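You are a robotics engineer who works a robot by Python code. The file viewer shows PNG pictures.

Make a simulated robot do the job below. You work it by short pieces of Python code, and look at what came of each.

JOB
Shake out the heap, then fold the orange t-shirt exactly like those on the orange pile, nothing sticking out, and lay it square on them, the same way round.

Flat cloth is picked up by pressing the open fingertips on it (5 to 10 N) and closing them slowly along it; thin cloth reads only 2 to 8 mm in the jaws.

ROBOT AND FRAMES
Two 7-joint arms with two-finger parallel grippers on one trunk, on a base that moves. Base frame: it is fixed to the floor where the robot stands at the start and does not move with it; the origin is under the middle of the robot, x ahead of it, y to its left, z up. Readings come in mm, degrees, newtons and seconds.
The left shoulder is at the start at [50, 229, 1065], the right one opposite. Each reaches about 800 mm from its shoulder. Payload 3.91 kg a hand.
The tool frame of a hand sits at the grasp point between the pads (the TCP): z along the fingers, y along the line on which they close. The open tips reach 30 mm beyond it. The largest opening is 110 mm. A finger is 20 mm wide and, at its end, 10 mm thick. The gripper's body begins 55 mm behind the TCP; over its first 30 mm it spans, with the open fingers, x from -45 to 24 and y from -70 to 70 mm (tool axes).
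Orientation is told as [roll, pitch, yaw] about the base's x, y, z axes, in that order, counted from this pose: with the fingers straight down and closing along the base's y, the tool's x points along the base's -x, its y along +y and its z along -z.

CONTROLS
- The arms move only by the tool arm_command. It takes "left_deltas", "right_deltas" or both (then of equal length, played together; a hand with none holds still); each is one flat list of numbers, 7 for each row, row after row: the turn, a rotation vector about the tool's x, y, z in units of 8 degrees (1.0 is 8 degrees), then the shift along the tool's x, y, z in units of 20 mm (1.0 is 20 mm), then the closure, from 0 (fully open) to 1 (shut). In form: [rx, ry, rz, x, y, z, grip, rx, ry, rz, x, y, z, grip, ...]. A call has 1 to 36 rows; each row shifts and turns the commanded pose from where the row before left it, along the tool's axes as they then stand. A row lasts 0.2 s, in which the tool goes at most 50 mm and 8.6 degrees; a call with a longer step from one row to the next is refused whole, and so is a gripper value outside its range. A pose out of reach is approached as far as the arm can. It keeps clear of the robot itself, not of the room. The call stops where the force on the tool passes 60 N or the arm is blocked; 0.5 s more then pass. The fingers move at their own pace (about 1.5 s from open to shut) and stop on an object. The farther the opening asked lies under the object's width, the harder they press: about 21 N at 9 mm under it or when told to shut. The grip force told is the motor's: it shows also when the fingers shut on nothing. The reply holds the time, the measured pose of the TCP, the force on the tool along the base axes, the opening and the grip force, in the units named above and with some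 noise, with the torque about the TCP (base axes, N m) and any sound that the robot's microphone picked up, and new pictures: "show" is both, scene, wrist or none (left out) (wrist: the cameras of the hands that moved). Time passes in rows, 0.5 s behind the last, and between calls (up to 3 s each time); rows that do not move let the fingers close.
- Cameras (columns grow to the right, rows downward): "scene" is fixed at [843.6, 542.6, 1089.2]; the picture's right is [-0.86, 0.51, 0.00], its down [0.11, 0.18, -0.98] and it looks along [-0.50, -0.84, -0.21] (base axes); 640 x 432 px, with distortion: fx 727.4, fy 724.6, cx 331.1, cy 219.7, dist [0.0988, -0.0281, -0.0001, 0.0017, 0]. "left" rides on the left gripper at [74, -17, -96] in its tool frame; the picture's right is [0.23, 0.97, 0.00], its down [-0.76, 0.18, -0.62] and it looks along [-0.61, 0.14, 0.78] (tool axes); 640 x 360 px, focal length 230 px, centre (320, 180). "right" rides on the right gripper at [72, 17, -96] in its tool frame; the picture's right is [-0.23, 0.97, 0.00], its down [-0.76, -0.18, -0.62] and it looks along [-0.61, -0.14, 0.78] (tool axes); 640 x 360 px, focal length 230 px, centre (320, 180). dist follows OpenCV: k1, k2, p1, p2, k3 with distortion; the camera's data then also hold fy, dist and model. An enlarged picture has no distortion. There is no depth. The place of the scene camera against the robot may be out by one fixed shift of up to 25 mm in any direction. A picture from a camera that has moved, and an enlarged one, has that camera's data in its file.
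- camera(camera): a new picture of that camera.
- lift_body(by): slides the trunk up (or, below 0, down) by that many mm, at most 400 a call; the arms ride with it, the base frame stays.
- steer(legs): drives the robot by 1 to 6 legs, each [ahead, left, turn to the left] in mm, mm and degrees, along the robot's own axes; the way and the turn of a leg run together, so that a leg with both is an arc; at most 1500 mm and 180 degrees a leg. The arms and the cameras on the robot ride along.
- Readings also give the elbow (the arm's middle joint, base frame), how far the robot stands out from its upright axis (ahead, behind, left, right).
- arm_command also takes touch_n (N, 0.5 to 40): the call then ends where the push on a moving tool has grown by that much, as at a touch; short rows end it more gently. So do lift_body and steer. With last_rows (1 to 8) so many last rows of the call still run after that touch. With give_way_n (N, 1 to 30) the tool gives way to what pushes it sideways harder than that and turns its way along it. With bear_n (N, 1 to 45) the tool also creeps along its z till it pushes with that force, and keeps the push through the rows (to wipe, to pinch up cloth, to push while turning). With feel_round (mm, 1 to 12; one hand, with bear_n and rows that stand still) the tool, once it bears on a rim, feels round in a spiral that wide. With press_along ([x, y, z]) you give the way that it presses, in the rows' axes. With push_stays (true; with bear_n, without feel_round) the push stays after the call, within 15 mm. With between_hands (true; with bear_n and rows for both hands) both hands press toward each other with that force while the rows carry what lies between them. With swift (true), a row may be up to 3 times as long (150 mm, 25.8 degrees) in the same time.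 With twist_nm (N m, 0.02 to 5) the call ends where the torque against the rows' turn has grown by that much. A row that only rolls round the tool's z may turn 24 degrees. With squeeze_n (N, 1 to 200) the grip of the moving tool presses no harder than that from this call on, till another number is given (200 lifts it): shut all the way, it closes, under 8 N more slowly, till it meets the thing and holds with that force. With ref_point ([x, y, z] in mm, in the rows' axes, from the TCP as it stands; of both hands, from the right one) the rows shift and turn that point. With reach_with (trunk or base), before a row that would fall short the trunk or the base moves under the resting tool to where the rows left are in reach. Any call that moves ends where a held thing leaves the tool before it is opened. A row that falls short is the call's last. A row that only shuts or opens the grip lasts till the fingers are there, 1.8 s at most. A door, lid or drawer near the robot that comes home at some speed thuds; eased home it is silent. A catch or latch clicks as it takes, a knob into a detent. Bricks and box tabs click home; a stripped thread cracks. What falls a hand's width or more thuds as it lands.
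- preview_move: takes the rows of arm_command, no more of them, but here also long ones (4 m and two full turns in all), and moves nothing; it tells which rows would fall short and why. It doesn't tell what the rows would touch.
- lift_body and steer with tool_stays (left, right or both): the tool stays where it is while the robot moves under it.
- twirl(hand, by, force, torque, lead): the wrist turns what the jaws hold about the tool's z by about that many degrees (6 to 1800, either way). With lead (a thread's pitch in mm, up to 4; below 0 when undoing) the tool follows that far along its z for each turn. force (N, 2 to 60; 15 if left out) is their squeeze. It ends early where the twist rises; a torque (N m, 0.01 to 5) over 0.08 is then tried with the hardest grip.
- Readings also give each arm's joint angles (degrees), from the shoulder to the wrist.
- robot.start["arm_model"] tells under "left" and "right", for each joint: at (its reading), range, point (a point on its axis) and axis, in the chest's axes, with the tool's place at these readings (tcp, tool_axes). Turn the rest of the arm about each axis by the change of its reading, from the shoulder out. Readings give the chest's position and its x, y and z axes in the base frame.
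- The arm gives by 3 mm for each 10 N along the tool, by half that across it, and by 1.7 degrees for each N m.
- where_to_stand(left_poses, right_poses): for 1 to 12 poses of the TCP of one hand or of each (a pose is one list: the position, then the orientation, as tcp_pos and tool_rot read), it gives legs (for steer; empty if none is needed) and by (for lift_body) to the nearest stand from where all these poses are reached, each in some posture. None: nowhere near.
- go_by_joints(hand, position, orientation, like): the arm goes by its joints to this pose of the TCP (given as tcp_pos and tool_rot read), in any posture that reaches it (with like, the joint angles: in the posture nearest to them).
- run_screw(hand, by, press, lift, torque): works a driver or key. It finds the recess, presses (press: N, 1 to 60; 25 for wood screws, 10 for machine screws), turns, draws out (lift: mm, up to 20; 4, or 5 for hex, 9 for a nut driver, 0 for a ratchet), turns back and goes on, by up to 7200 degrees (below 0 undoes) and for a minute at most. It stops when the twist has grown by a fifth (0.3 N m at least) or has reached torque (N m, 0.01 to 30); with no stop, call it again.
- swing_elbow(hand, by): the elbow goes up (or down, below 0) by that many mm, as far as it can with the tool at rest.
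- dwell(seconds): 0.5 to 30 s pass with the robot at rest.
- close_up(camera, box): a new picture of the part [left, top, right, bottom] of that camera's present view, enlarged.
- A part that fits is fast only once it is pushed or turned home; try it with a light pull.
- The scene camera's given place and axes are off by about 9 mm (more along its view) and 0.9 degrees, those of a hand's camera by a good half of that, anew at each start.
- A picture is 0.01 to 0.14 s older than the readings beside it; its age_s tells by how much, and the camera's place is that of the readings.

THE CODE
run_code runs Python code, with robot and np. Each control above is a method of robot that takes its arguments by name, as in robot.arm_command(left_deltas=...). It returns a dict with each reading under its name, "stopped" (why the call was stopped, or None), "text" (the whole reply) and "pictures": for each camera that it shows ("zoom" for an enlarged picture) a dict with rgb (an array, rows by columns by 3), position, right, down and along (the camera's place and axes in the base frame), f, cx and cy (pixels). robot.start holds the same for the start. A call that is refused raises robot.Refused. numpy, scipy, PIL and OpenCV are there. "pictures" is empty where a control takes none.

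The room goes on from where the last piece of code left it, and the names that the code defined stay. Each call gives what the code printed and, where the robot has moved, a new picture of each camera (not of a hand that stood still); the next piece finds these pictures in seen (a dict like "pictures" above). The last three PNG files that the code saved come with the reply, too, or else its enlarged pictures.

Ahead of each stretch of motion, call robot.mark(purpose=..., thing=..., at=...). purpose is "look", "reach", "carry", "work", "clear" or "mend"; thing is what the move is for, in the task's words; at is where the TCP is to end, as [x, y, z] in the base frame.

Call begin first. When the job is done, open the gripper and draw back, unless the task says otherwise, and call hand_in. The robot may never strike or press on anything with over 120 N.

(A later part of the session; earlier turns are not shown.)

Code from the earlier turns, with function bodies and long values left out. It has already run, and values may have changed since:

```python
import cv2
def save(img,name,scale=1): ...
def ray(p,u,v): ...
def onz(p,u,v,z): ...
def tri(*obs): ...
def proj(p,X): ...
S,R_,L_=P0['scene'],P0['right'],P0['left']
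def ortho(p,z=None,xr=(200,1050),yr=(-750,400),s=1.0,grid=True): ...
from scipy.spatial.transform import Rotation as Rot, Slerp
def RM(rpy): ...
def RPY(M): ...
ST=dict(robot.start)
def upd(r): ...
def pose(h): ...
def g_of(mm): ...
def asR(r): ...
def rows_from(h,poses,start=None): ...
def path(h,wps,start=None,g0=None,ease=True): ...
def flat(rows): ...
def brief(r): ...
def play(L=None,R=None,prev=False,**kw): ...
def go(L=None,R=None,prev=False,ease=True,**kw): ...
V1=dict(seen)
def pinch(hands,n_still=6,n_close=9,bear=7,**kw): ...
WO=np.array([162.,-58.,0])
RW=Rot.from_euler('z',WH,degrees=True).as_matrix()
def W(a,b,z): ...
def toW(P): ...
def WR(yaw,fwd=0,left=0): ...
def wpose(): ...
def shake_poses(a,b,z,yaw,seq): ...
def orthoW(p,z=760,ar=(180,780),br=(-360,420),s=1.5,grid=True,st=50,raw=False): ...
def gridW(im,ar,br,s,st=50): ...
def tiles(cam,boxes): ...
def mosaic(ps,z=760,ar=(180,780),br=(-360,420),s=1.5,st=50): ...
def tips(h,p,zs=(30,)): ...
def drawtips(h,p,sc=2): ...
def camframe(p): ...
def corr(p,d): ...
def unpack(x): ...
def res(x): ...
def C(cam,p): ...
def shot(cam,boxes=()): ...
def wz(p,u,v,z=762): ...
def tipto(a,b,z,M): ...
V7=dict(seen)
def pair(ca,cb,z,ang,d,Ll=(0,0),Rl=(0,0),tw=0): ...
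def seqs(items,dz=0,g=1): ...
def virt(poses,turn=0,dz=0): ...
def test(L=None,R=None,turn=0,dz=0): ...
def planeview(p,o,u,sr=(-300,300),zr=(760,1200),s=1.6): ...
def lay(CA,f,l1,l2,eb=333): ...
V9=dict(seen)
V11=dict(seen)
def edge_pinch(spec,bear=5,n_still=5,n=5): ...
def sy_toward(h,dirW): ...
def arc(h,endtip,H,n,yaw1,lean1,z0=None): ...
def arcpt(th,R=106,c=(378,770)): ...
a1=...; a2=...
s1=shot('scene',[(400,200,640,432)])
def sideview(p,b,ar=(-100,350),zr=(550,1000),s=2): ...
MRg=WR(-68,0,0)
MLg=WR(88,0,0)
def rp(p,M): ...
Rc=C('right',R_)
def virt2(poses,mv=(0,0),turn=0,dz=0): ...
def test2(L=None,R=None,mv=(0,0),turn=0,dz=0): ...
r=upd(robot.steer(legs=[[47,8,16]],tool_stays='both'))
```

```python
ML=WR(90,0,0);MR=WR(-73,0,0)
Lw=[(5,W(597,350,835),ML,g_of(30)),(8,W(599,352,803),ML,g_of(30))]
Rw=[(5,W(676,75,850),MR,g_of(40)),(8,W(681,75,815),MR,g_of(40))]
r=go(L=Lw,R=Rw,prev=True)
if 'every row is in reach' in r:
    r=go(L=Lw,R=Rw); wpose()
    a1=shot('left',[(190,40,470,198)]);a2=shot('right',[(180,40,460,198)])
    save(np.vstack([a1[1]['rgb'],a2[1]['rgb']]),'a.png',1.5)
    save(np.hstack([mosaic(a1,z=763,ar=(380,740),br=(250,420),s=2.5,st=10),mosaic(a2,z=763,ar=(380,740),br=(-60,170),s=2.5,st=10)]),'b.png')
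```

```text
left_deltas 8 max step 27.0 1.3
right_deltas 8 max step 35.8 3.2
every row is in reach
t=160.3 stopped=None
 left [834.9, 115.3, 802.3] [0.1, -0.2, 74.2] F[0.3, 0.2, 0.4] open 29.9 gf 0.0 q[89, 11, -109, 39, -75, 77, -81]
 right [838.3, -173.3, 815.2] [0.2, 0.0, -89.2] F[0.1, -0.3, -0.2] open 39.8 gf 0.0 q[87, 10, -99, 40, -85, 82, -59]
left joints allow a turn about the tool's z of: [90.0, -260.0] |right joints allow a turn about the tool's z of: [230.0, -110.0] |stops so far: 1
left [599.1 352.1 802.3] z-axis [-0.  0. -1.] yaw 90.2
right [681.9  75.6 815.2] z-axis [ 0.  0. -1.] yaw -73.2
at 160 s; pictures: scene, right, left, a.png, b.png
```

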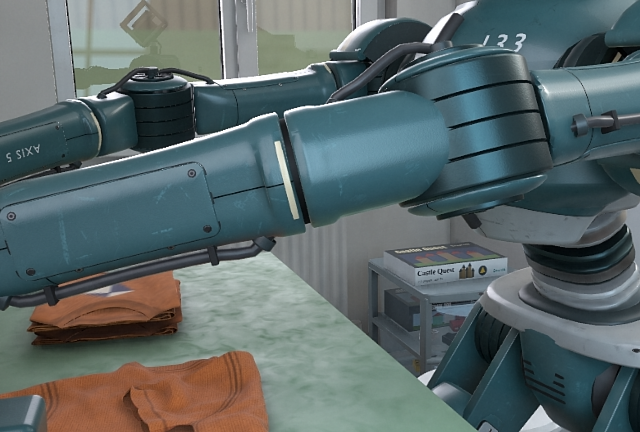

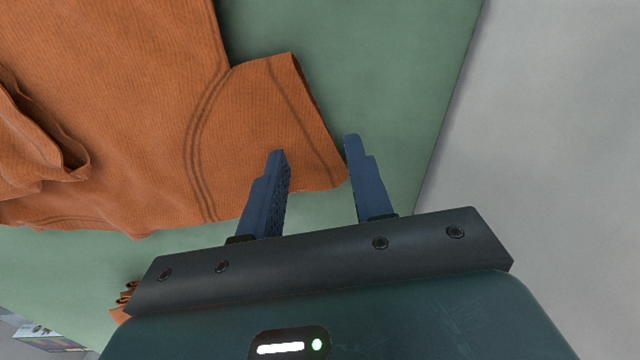

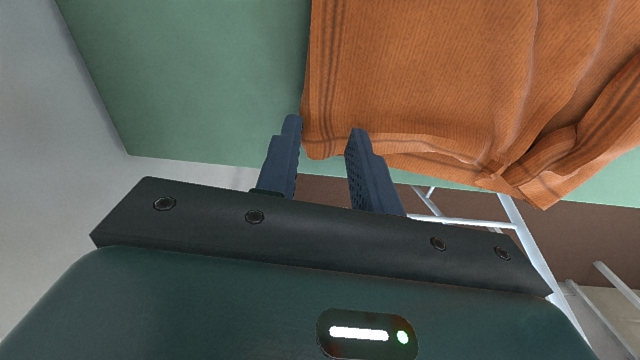

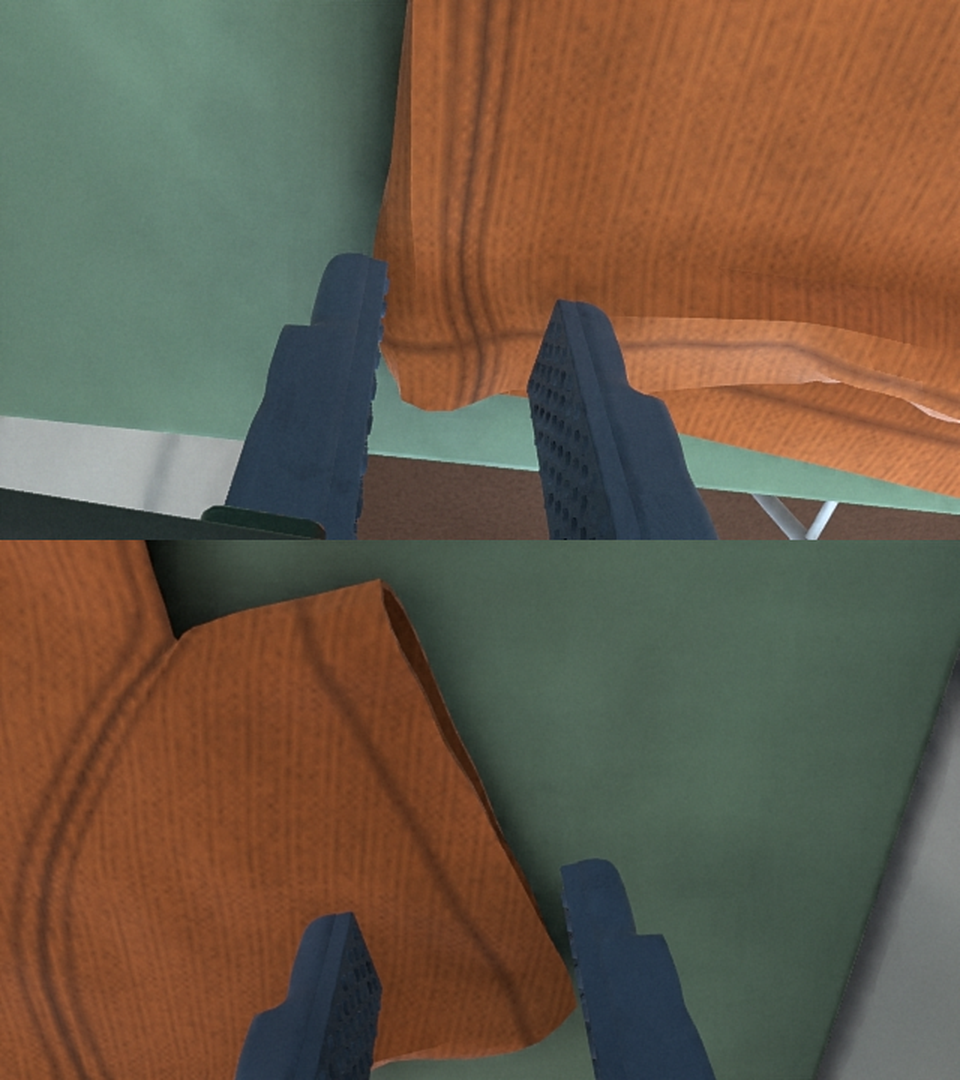

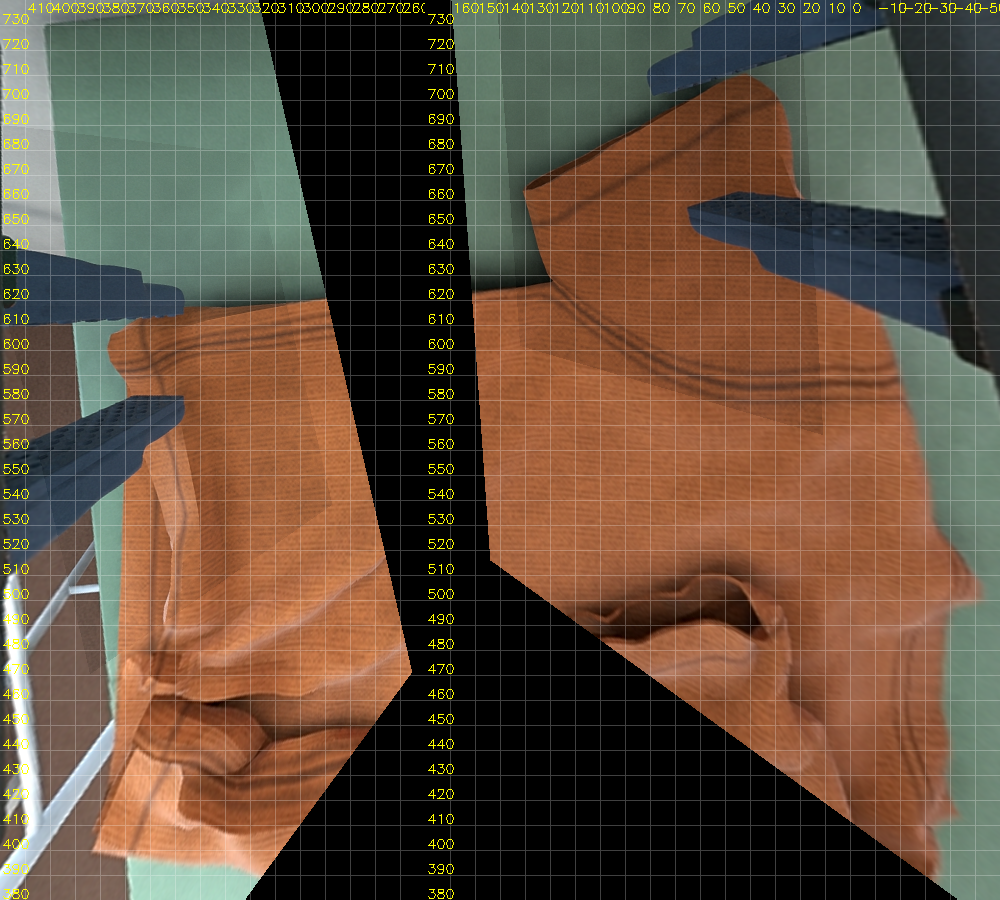

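```python
r=go(L=[(3,W(597,352,793.5),ML,g_of(30)),(7,None,None,g_of(13)),(8,None,None,1),(9,None,None,1)],R=[(4,W(684,76,802),MR,g_of(40)),(9,None,None,None)],ease=False)
r=edge_pinch({'right':(40,sy_toward('right',(-1,0)),0)},bear=4,n_still=5)
a1=shot('left',[(190,40,470,198)]);a2=shot('right',[(180,40,460,198)])
save(np.vstack([a1[1]['rgb'],a2[1]['rgb']]),'a.png',1.5)
```

```text
t=163.5 stopped=None
 left [833.2, 116.0, 794.0] [0.1, 0.3, 73.7] F[0.5, 0.1, 0.4] open 2.2 gf 21.2 q[88, 12, -109, 40, -75, 77, -81]
 right [840.0, -174.2, 802.4] [-0.1, 0.3, -88.8] F[0.2, -0.2, -0.2] open 39.8 gf 0.2 q[86, 8, -99, 37, -85, 81, -62]
left joints allow a turn about the tool's z of: [90.0, -260.0] |right joints allow a turn about the tool's z of: [230.0, -110.0] |stops so far: 1
t=166.3 stopped=None
 left [833.0, 116.1, 794.2] [0.1, 0.3, 73.7] F[0.6, 0.1, 0.4] open 2.2 gf 20.5 q[88, 12, -109, 40, -75, 77, -81]
 right [822.9, -174.2, 795.9] [0.3, 0.1, -88.6] F[1.5, -0.2, 4.3] open 4.9 gf 4.0 q[86, 13, -100, 48, -86, 79, -56]
right joints allow a turn about the tool's z of: [230.0, -110.0] |stops so far: 1
left [597.  352.3 794.2] z-axis [-0.   -0.01 -1.  ] yaw 89.7
right [667.3  70.5 795.9] z-axis [ 0.  0. -1.] yaw -72.6
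at 166 s; pictures: scene, right, left, a.png
```

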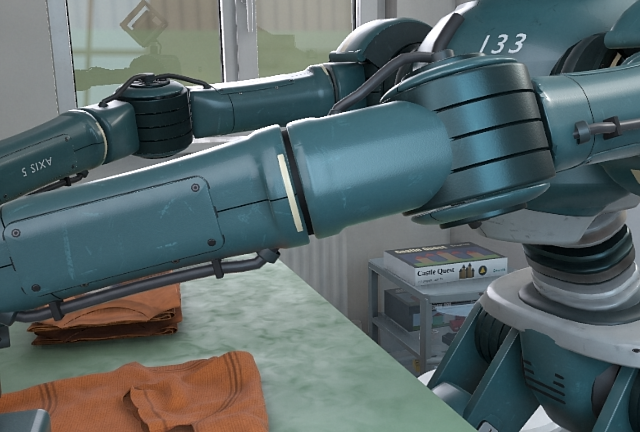

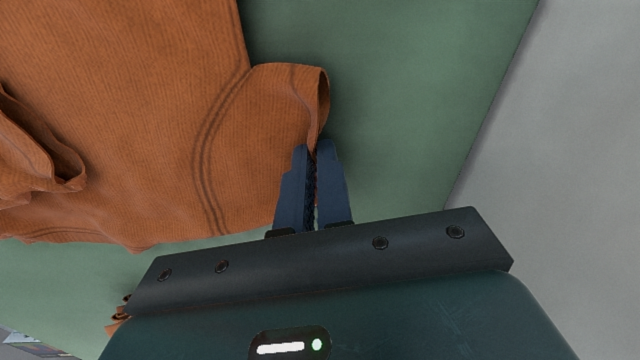

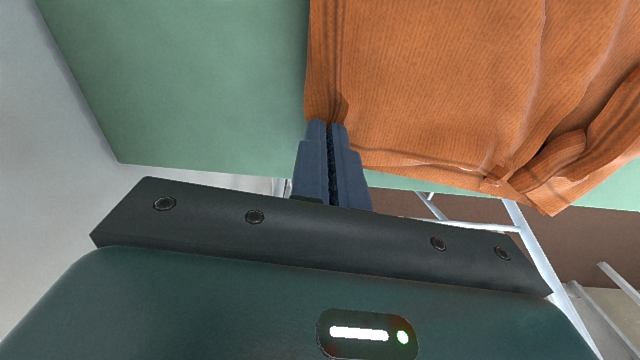

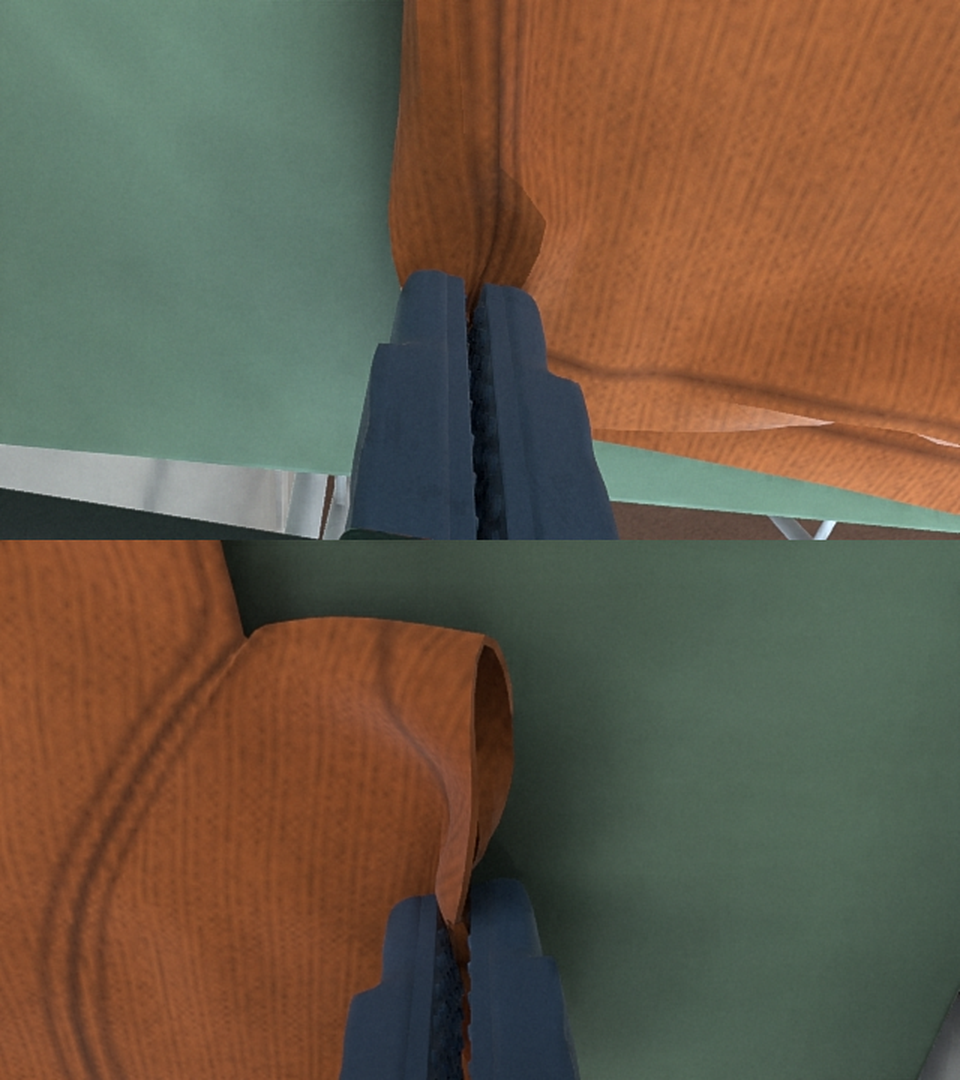

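```python
M1=WR(90,8,0)
Lw=[(5,tipto(614,353,783,M1),M1,1)]
Rw=[(5,W(664,71,822),WR(-75,3,0),1)]
r=go(L=Lw,R=Rw,prev=True)
if 'every row is in reach' in r:
    robot.mark(purpose='work',thing='orange t-shirt: fold the far side in',at=W(445,80,820).tolist())
    r=go(L=Lw,R=Rw); wpose()
    a1=shot('left',[(230,0,630,225)]); save(a1[1]['rgb'],'a.png',1.8)
```

```text
left_deltas 5 max step 6.7 1.6
right_deltas 5 max step 7.8 0.7
every row is in reach
t=167.9 stopped=None
 left [845.7, 113.2, 813.1] [-8.2, 0.0, 74.1] F[0.2, 0.0, 0.4] open 2.2 gf 21.6 q[91, 17, -109, 49, -79, 69, -76]
 right [819.2, -172.4, 820.1] [2.5, -0.7, -91.0] F[0.2, -0.5, -0.3] open 4.4 gf 3.8 q[89, 16, -100, 54, -87, 80, -49]
left joints allow a turn about the tool's z of: [90.0, -250.0] |right joints allow a turn about the tool's z of: [220.0, -120.0] |stops so far: 1
left [610.  353.  813.1] z-axis [ 0.14  0.   -0.99] yaw 90.1
right [663.3  71.2 820.1] z-axis [ 0.05 -0.   -1.  ] yaw -75.0
at 168 s; pictures: scene, right, left, a.png
```

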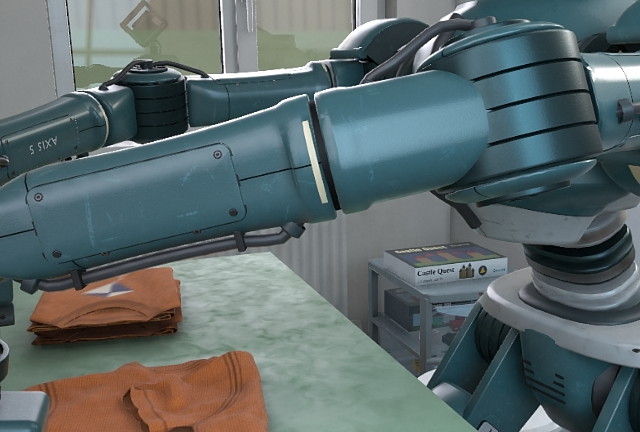

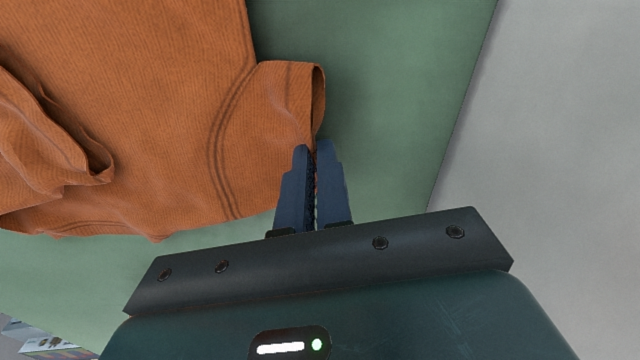

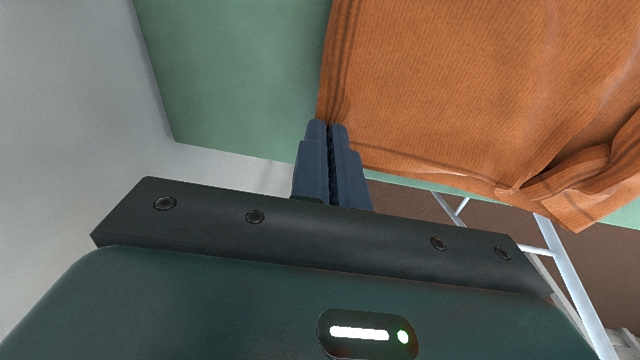

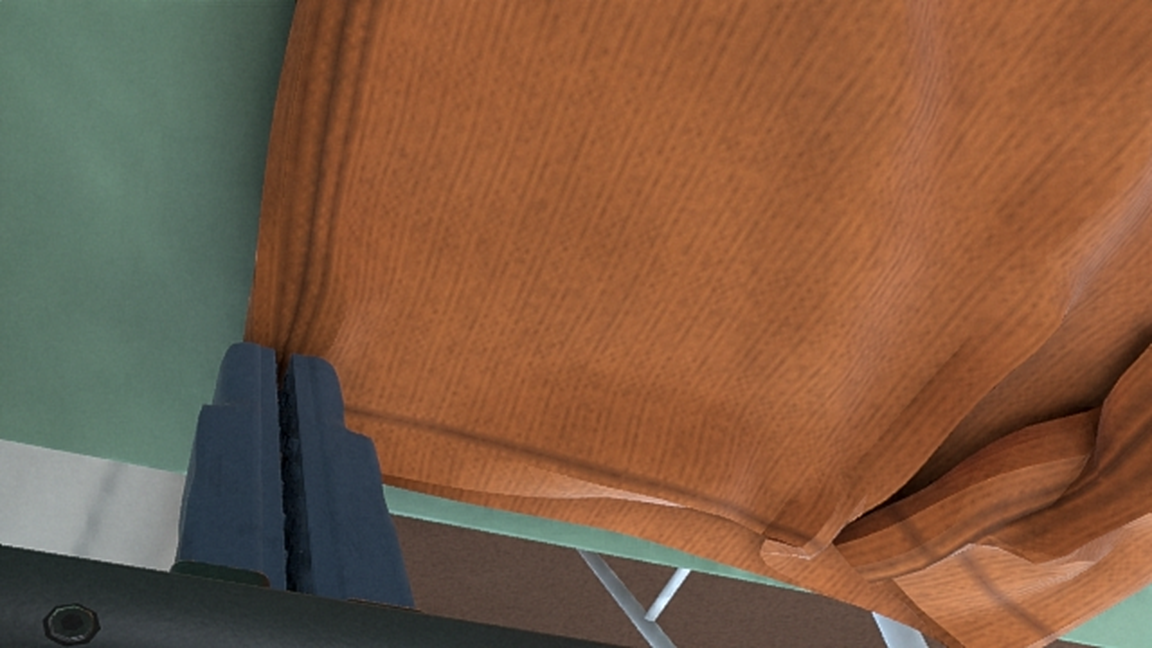

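```python
def arcp(h,th0,th1,c,Rx,Rz,b0,b1,M1,n):
    p,M=pose(h); sl=Slerp([0,1],Rot.from_matrix(np.array([M,M1]))); t0=toW(p+30*M[:,2]); out=[]
    f=lambda th: np.array([c[0]+Rx*np.cos(np.radians(th)),0,c[1]+Rz*np.sin(np.radians(th))])
    e0=t0-f(th0); e0[1]=0
    for k in range(1,n+1):
        s=k/n; s=s*s*(3-2*s)*0.6+s*0.4; t=f(th0+(th1-th0)*s)+e0*max(0,1-k/2.); t[1]=b0+(b1-b0)*s; N=sl(s).as_matrix()
        out.append((W(*t)-30*N[:,2],N,1.))
    return out
Lp=arcp('left',20,164,(573,767),50,42,353,356,WR(87,25,0),16)
Rp=arcp('right',11,165,(559,773),107,88,71,79,WR(-86,32,0),16)
r=play(Lp,Rp,prev=True); print([toW(x[0]+30*x[1][:,2]).round() for x in (Lp[1],Lp[-1],Rp[1],Rp[-1])])
if 'every row is in reach' in r:
    r=play(Lp,Rp); wpose()
    a1=shot('left',[(130,0,500,208)]);a2=shot('right',[(130,0,500,208)]); s1=shot('scene',[(0,325,160,432),(130,325,290,432)])
    save(np.hstack([mosaic(a1,z=768,ar=(340,640),br=(220,400),s=2.5,st=10),mosaic(a2,z=768,ar=(340,640),br=(-60,220),s=2.5,st=10)]),'a.png')
    save(mosaic(s1[1:3],z=767,ar=(340,640),br=(-100,220),s=2.5,st=10),'b.png')
```

```text
left_deltas 16 max step 10.8 1.4
right_deltas 16 max step 24.4 2.5
every row is in reach
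[array([616., 353., 789.]), array([525., 356., 779.]), array([658.,  72., 807.]), array([456.,  79., 796.])]
t=171.7 stopped=None
 left [751.7, 142.7, 805.9] [-24.8, -1.3, 71.4] F[0.5, 0.0, 0.8] open 2.2 gf 20.7 q[99, 42, -119, 98, -106, 48, -46]
 right [607.4, -102.7, 820.9] [32.1, -2.4, -102.9] F[0.4, 0.2, -0.1] open 4.1 gf 2.8 q[96, 16, -112, 121, -123, 89, 33]
left joints allow a turn about the tool's z of: [130.0, -230.0] |right joints allow a turn about the tool's z of: [160.0, -220.0] |stops so far: 1
left [511.5 355.5 805.9] z-axis [ 0.42  0.   -0.91] yaw 87.4
right [440.5  79.8 820.9] z-axis [ 0.53 -0.01 -0.85] yaw -86.9
at 172 s; pictures: scene, right, left, a.png, b.png
```

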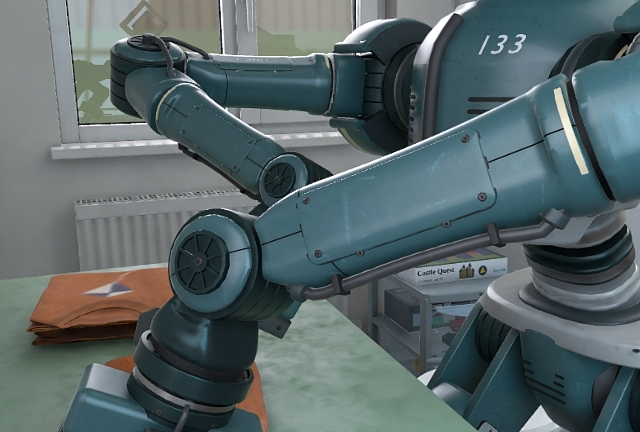

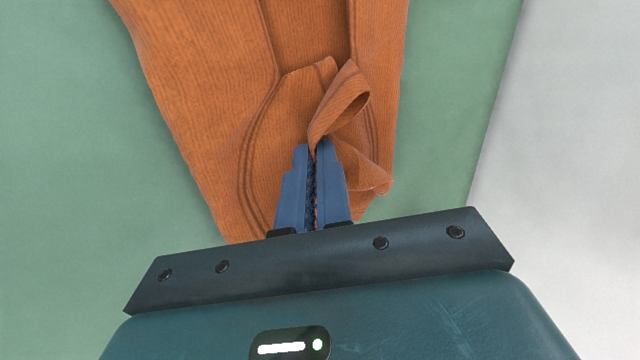

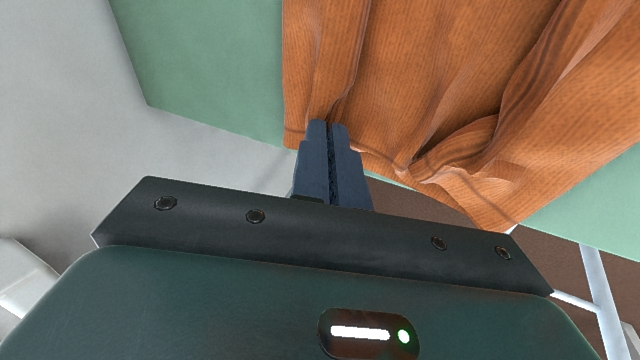

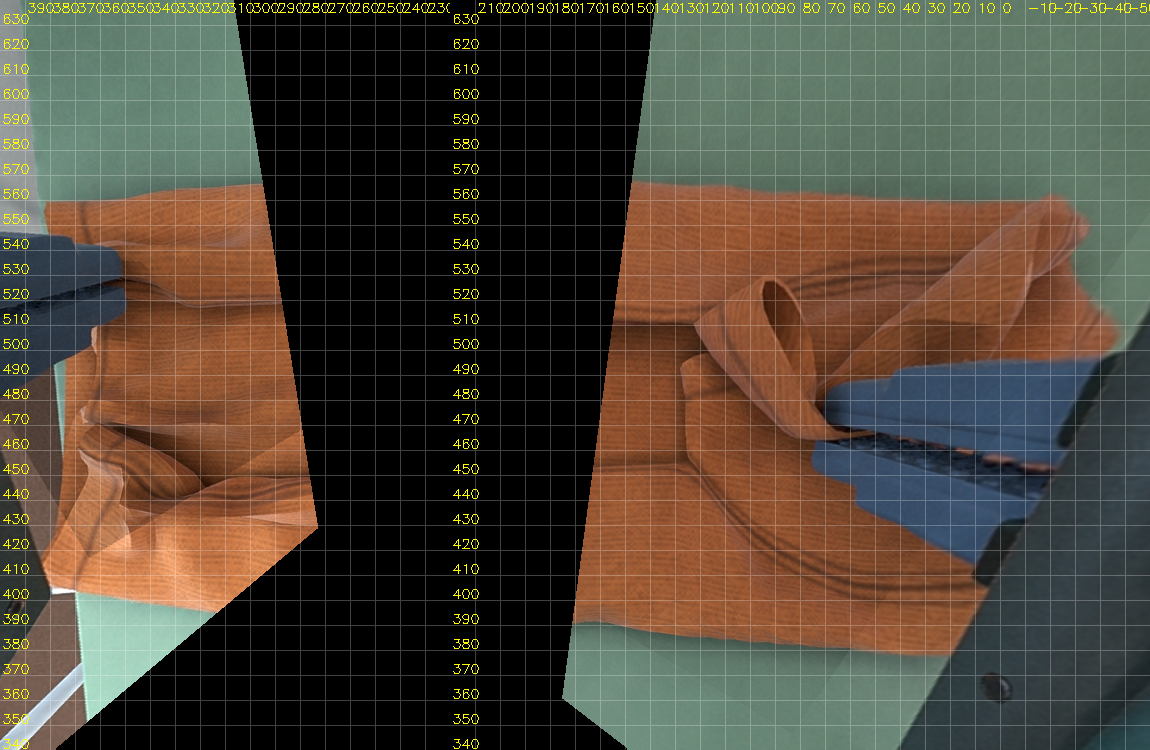

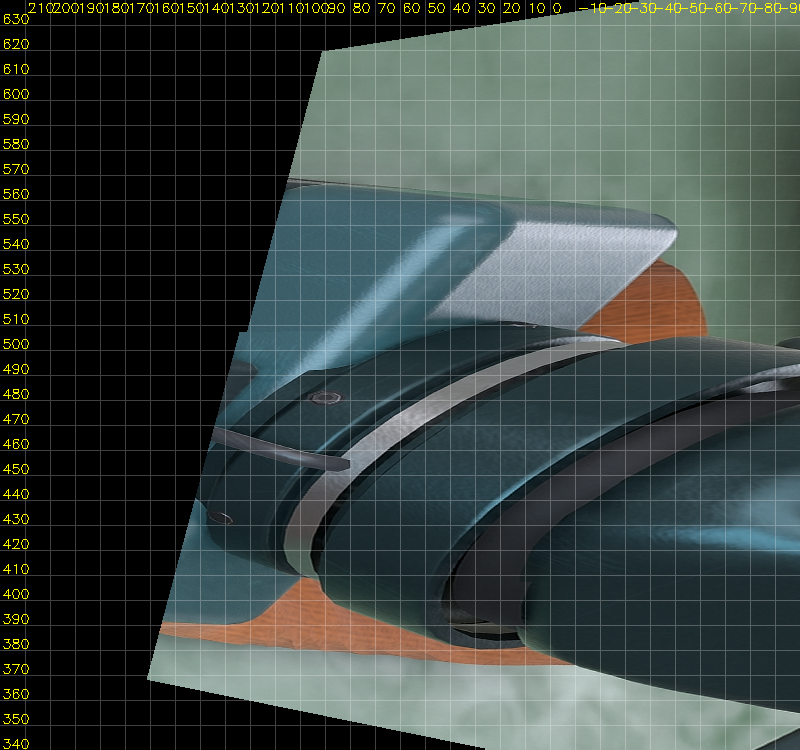

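```python
z=shot('right',[(210,30,450,230)])[1]; save(z['rgb'],'a.png',1.5)
for yaw,ln in((-48,48),(-48,42),(-55,38)):
    MR=WR(yaw,ln,0);ML=WR(87,32,0)
    Rw=[(7,tipto(455,77,803,MR),MR,1)];Lw=[(7,tipto(528,355,776,ML),ML,1)]
    t_=test(path('left',Lw),path('right',Rw)); print(yaw,ln,t_)
    if t_=='every row is in reach': break
if t_=='every row is in reach':
    r=go(L=Lw,R=Rw); wpose()
    a2=shot('right',[(150,0,500,230)]); save(a2[1]['rgb'],'b.png',1.8)
```

```text
-48 48 every row is in reach
t=173.9 stopped=None
 left [752.4, 142.1, 801.5] [-31.9, -1.4, 71.6] F[0.0, 0.2, 0.8] open 2.2 gf 20.9 q[97, 45, -118, 102, -118, 44, -37]
 right [598.8, -103.3, 823.4] [39.5, -29.6, -74.9] F[0.0, 0.2, -0.2] open 3.9 gf 2.8 q[102, 5, -124, 125, -130, 94, 12]
left joints allow a turn about the tool's z of: [150.0, -270.0] |right joints allow a turn about the tool's z of: [180.0, -160.0] |stops so far: 1
left [512.4 355.1 801.5] z-axis [ 0.53 -0.   -0.85] yaw 87.6
right [432.4  76.9 823.4] z-axis [ 0.74  0.   -0.67] yaw -58.9
at 174 s; pictures: scene, right, left, a.png, b.png
```

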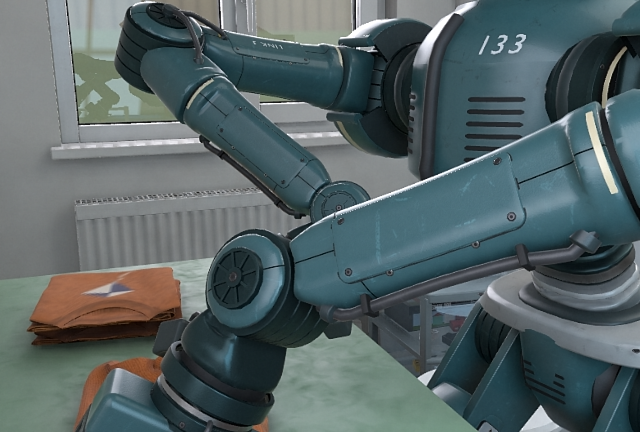

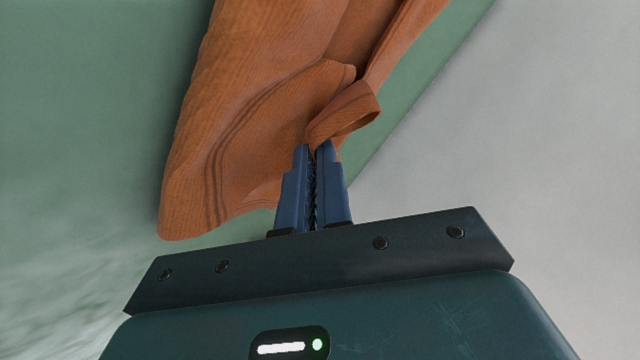

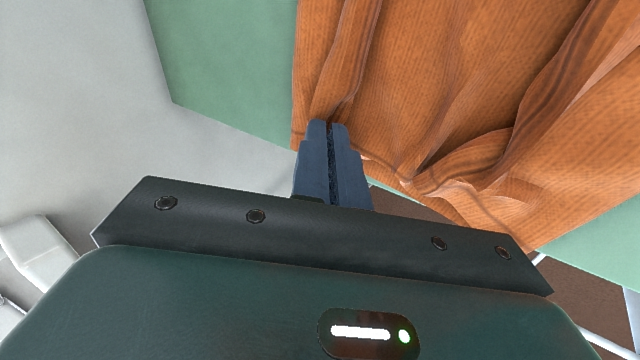

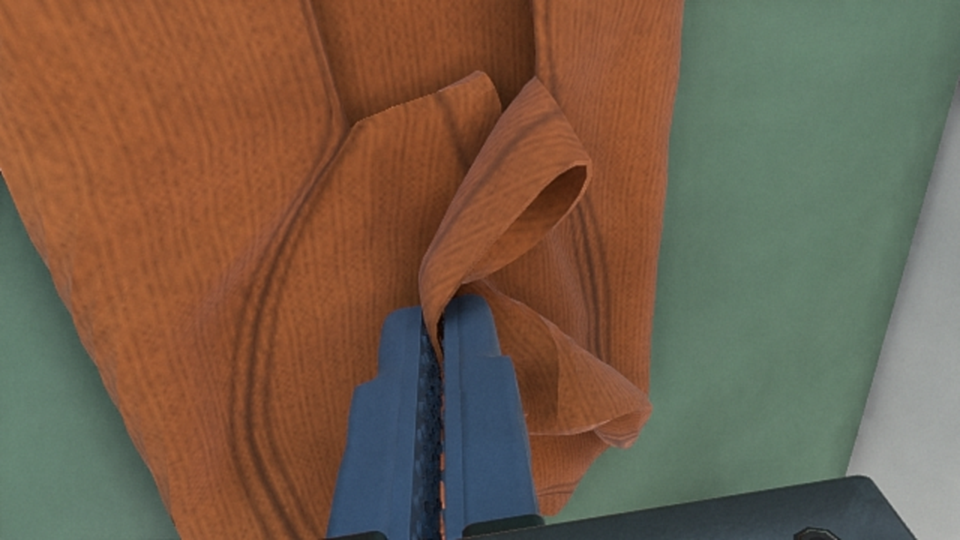

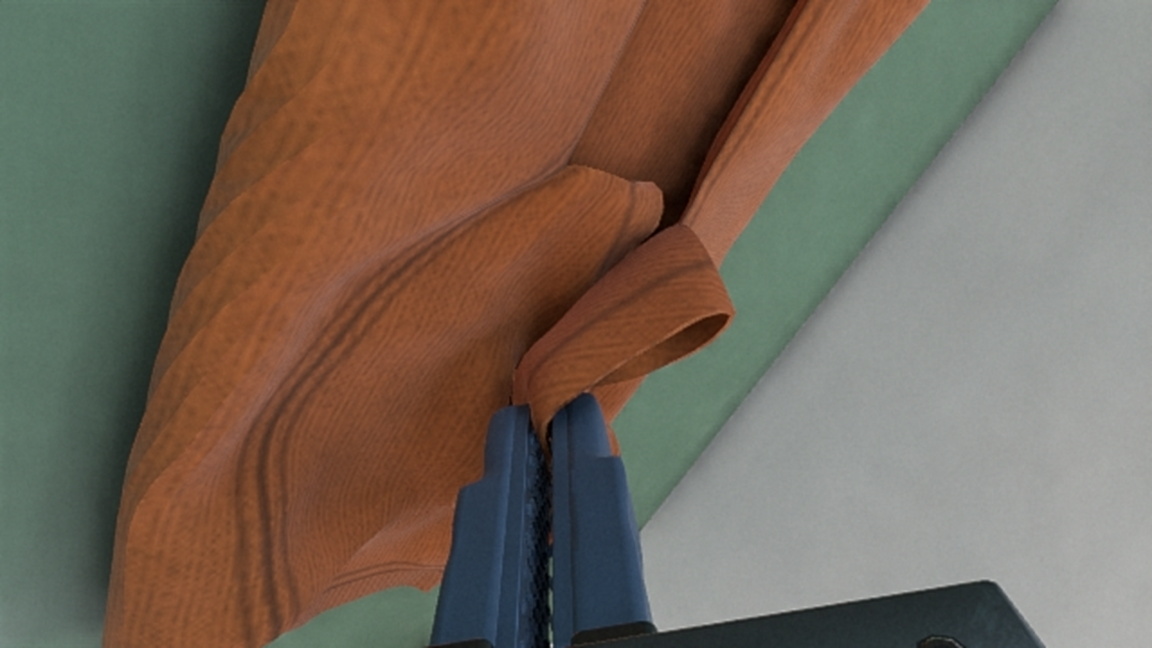

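```python
z=a2[1]
arm=onz(z,685/1.8,225/1.8,770); print('armpit',toW(arm).round(1),'cam',toW(z['position']).round())
o,d=ray(z,730/1.8,315/1.8)
for t in range(60,200,10):
    X=o+d*t; print(t,toW(X).round(),round(np.linalg.norm(X-arm)))
```

```text
armpit [525.4 120.7 770. ] cam [332. 147. 863.]
60 [388. 136. 844.] 157
70 [397. 134. 841.] 147
80 [407. 132. 838.] 137
90 [416. 131. 835.] 127
100 [425. 129. 832.] 118
110 [435. 127. 829.] 108
120 [444. 125. 825.] 99
130 [453. 123. 822.] 89
140 [463. 121. 819.] 80
150 [472. 120. 816.] 71
160 [481. 118. 813.] 62
170 [491. 116. 810.] 53
180 [500. 114. 807.] 45
190 [509. 112. 804.] 38
at 174 s; pictures: none, as the robot has not moved
```

```python
pl,Ml=pose('left');pr,Mr=pose('right')
Lw=[(3,pl+[0,0,5],Ml,g_of(24)),(6,pl-40*Ml[:,2]+[0,0,10],WR(87,28,0),g_of(36)),(14,W(480,320,960),WR(95,0,-8),g_of(90))]
Rw=[(3,pr+[0,0,3],Mr,g_of(24)),(6,pr-38*Mr[:,2]+[0,0,12],WR(-52,40,0),g_of(36)),(14,W(450,70,960),WR(-75,0,10),g_of(90))]
r=go(L=Lw,R=Rw,prev=True)
if 'every row is in reach' in r:
    robot.mark(purpose='clear',thing='orange t-shirt: far flap',at=W(450,70,960).tolist())
    r=go(L=Lw,R=Rw); wpose()
    a1=shot('left',[(180,0,480,169)]);a2=shot('right',[(180,0,500,180)]); s1=shot('scene',[(0,325,160,432),(130,325,290,432)])
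    save(np.hstack([mosaic(a1,z=768,ar=(340,620),br=(200,410),s=2.5,st=10),mosaic(a2,z=768,ar=(340,620),br=(-70,220),s=2.5,st=10)]),'a.png')
    save(mosaic(s1[1:3],z=770,ar=(340,620),br=(-100,220),s=2.5,st=10),'b.png')
```

```text
left_deltas 14 max step 19.9 3.8
right_deltas 14 max step 19.2 6.1
every row is in reach
t=182.0 stopped=None
 left [711.5, 117.7, 959.5] [0.8, 8.0, 78.8] F[0.2, 0.3, 0.3] open 90.3 gf 0.1 q[113, 36, -110, 86, -64, 82, -57]
 right [613.6, -114.7, 960.2] [2.7, 9.6, -90.6] F[0.0, -0.4, -0.4] open 89.8 gf 0.1 q[104, 34, -90, 111, -77, 83, -10]
left joints allow a turn about the tool's z of: [120.0, -240.0] |right joints allow a turn about the tool's z of: [210.0, -160.0] |stops so far: 1
left [479.8 320.4 959.5] z-axis [-0.   -0.14 -0.99] yaw 94.8
right [449.7  70.  960.2] z-axis [ 0.    0.17 -0.98] yaw -74.6
at 182 s; pictures: scene, right, left, a.png, b.png
```

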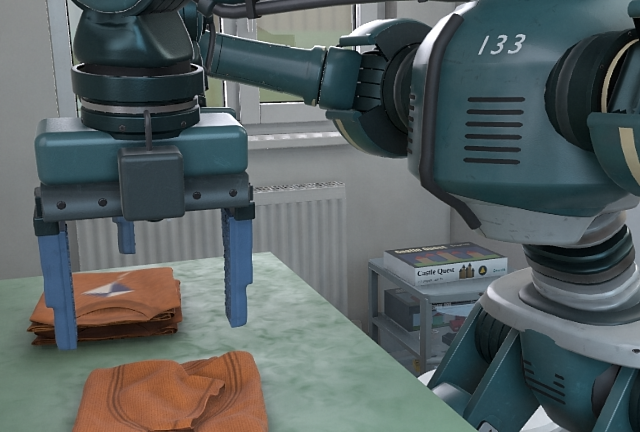

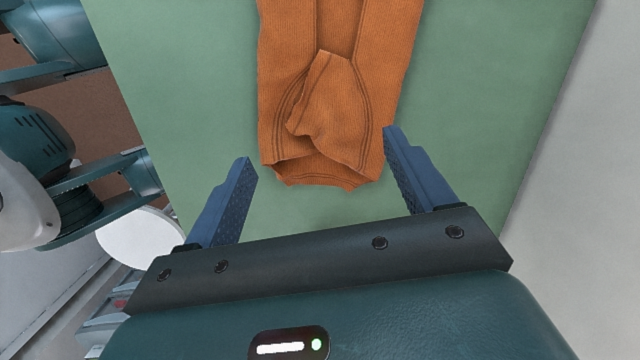

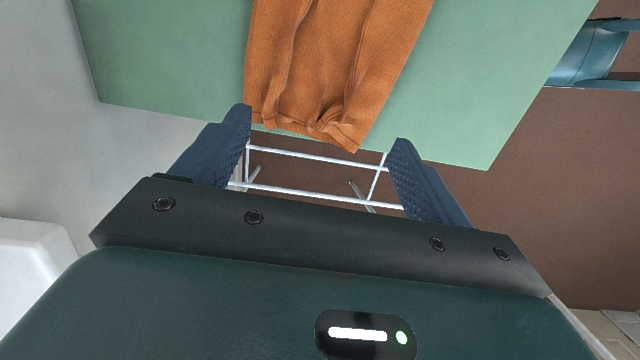

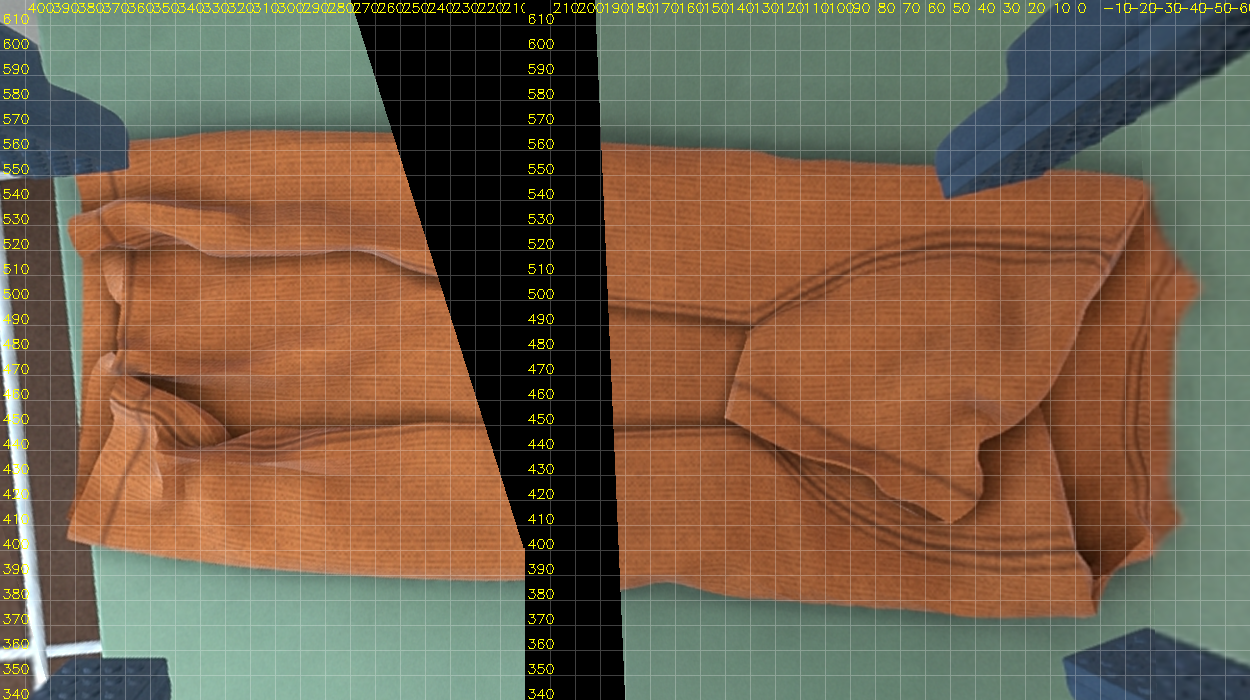

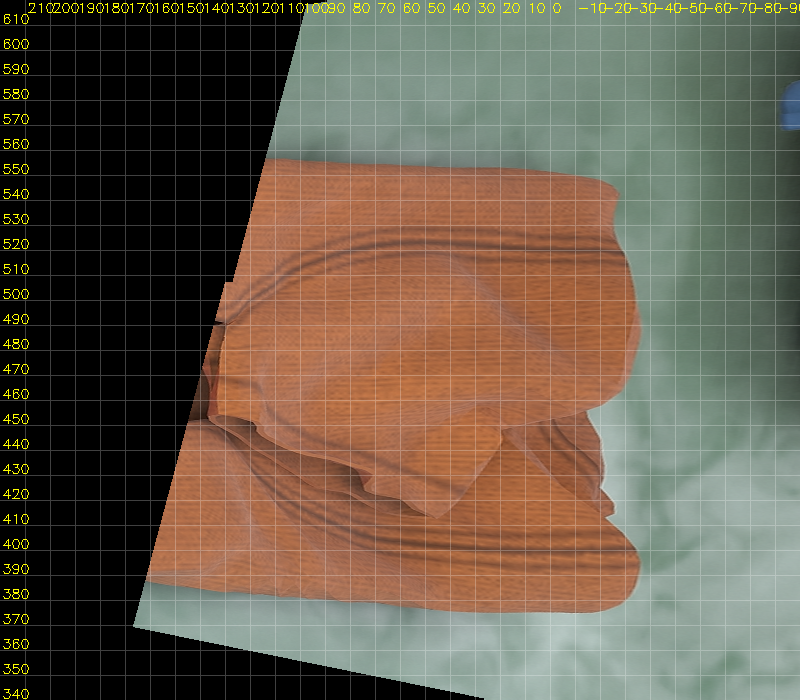

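```python
V17=dict(seen); m17l=a1;m17r=a2
def tp(a,b,z,M): return (tipto(a,b,z,M),M,1)
for turn,rf,rl,lf in((0,25,0,0),(0,15,5,0),(0,0,10,0),(6,15,0,0),(10,0,0,0),(10,15,0,0),(10,15,0,-10)):
    MRg=WR(-3,rf,rl);MLg=WR(177,lf,0)
    Lq=[tp(546,370,860,MLg),tp(546,370,765,MLg),tp(535,170,930,WR(177,5,0)),tp(524,-10,800,WR(177,15,0))]
    Rq=[tp(418,372,860,MRg),tp(418,372,771,MRg),tp(407,172,935,WR(-3,20,15)),tp(396,-5,805,WR(-3,20,30))]
    print((turn,rf,rl,lf),test(Lq,Rq,turn))
```

```text
(0, 25, 0, 0) right hand would fall short: row 1, 2, 3, 4 (row 1: joint 2 at its end (1 is at the shoulder); short by 51.0 mm and 13.0 degrees; the l
(0, 15, 5, 0) right hand would fall short: row 1, 2, 4 (row 1: joint 2 at its end (1 is at the shoulder); short by 29.0 mm and 7.0 degrees; the last 
(0, 0, 10, 0) right hand would fall short: row 1, 2, 4 (row 1: joint 2 at its end (1 is at the shoulder); short by 9.0 mm and 2.0 degrees; the last p
(6, 15, 0, 0) left hand would fall short: row 2 (row 2: the arm would meet the other arm; short by 86.0 mm and 0.0 degrees; no clear posture reaches  / right hand would fall short: row 1, 2, 4 (row 1: joint 2 at its end (1 is at the shoulder); short by 10.0 mm and 3.0 degrees; the last 
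(10, 0, 0, 0) left hand would fall short: row 1, 4 (row 1: the arm would meet the other arm; short by 22.0 mm and 11.0 degrees; no clear posture reac / right hand would fall short: row 1, 4 (row 1: the arm would meet the other arm; short by 43.0 mm and 11.0 degrees; the last pose is in 
(10, 15, 0, 0) left hand would fall short: row 1, 4 (row 1: the arm would meet the other arm; short by 20.0 mm and 10.0 degrees; no clear posture reac / right hand would fall short: row 4 (row 4: joint 4 at its end (1 is at the shoulder); short by 128.0 mm and 9.0 degrees; the last pose 
(10, 15, 0, -10) left hand would fall short: row 1, 2, 4 (row 1: the arm would meet the other arm; short by 23.0 mm and 11.0 degrees; no clear posture r / right hand would fall short: row 1, 4 (row 1: the arm would meet the other arm; short by 37.0 mm and 10.0 degrees; the last pose is in
at 182 s; pictures: scene
```

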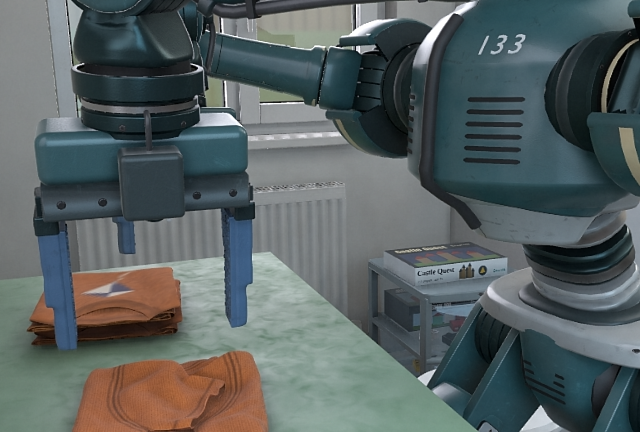

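```python
for turn,ly,lf,le,tr_ in((25,8,8,0,28),(25,177,22,15,28),(30,8,8,0,28),(30,177,22,18,25),(25,177,20,20,15),(28,12,5,0,35)):
    MLg=WR(ly,lf,0);MRg=WR(-183,0,0)
    Lq=[tp(418,372,860,MLg),tp(418,372,765,MLg),tp(407,172,930,WR(ly,(lf+le)/2,12)),tp(396,-5,800,WR(ly,le,tr_))]
    Rq=[tp(546,370,860,MRg),tp(546,370,771,MRg),tp(535,170,935,WR(-183,0,12)),tp(524,-10,805,WR(-183,0,tr_))]
    print((turn,ly,lf,le,tr_),test(Lq,Rq,turn))
```

```text
(25, 8, 8, 0, 28) left hand would fall short: row 4 (row 4: joint 2 at its end (1 is at the shoulder); short by 151.0 mm and 11.0 degrees; no clear postu
(25, 177, 22, 15, 28) left hand would fall short: row 4 (row 4: joint 2 at its end (1 is at the shoulder); short by 124.0 mm and 9.0 degrees; no clear postur
(30, 8, 8, 0, 28) left hand would fall short: row 4 (row 4: joint 2 at its end (1 is at the shoulder); short by 183.0 mm and 13.0 degrees; no clear postu
(30, 177, 22, 18, 25) left hand would fall short: row 4 (row 4: joint 2 at its end (1 is at the shoulder); short by 140.0 mm and 8.0 degrees; no clear postur
(25, 177, 20, 20, 15) left hand would fall short: row 4 (row 4: joint 2 at its end (1 is at the shoulder); short by 88.0 mm and 2.0 degrees; no clear posture
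(28, 12, 5, 0, 35) left hand would fall short: row 4 (row 4: joint 2 at its end (1 is at the shoulder); short by 181.0 mm and 18.0 degrees; no clear postu
at 182 s; pictures: scene
```

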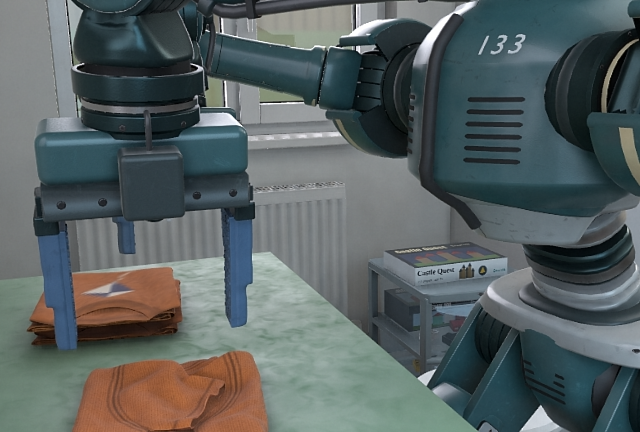

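```python
save(np.hstack([orthoW(C('right',V7['right']),z=800,ar=(-250,300),br=(-300,300),s=1.1),orthoW(C('right',V9['right']),z=745,ar=(-250,300),br=(-300,300),s=1.1)]),'a.png')
save(np.hstack([orthoW(C('right',V1['right']),z=745,ar=(-400,150),br=(-350,250),s=1.1),orthoW(C('right',V11['right']),z=745,ar=(-250,300),br=(-300,300),s=1.1)]),'b.png')
for turn in(28,):
    MLg=WR(8,8,-4);MRg=WR(-183,0,-4)
    Lq=[tp(416,372,860,MLg),tp(416,372,763,MLg),tp(407,170,930,WR(8,5,12))]
    Rq=[tp(546,370,860,MRg),tp(546,370,769,MRg),tp(535,168,935,WR(-183,0,12))]
    print(turn,test(Lq,Rq,turn))
for turn in(-10,-14,-18):
    Lq=[tp(407,170,930,WR(8,5,12)),tp(396,-5,800,WR(0,5,28))]
    Rq=[tp(535,168,935,WR(-183,0,12)),tp(524,-10,805,WR(-183,0,28))]
    print(turn,test(Lq,Rq,turn))
```

```text
28 every row is in reach
-10 every row is in reach
-14 every row is in reach
-18 every row is in reach
at 182 s; pictures: scene, a.png, b.png
```

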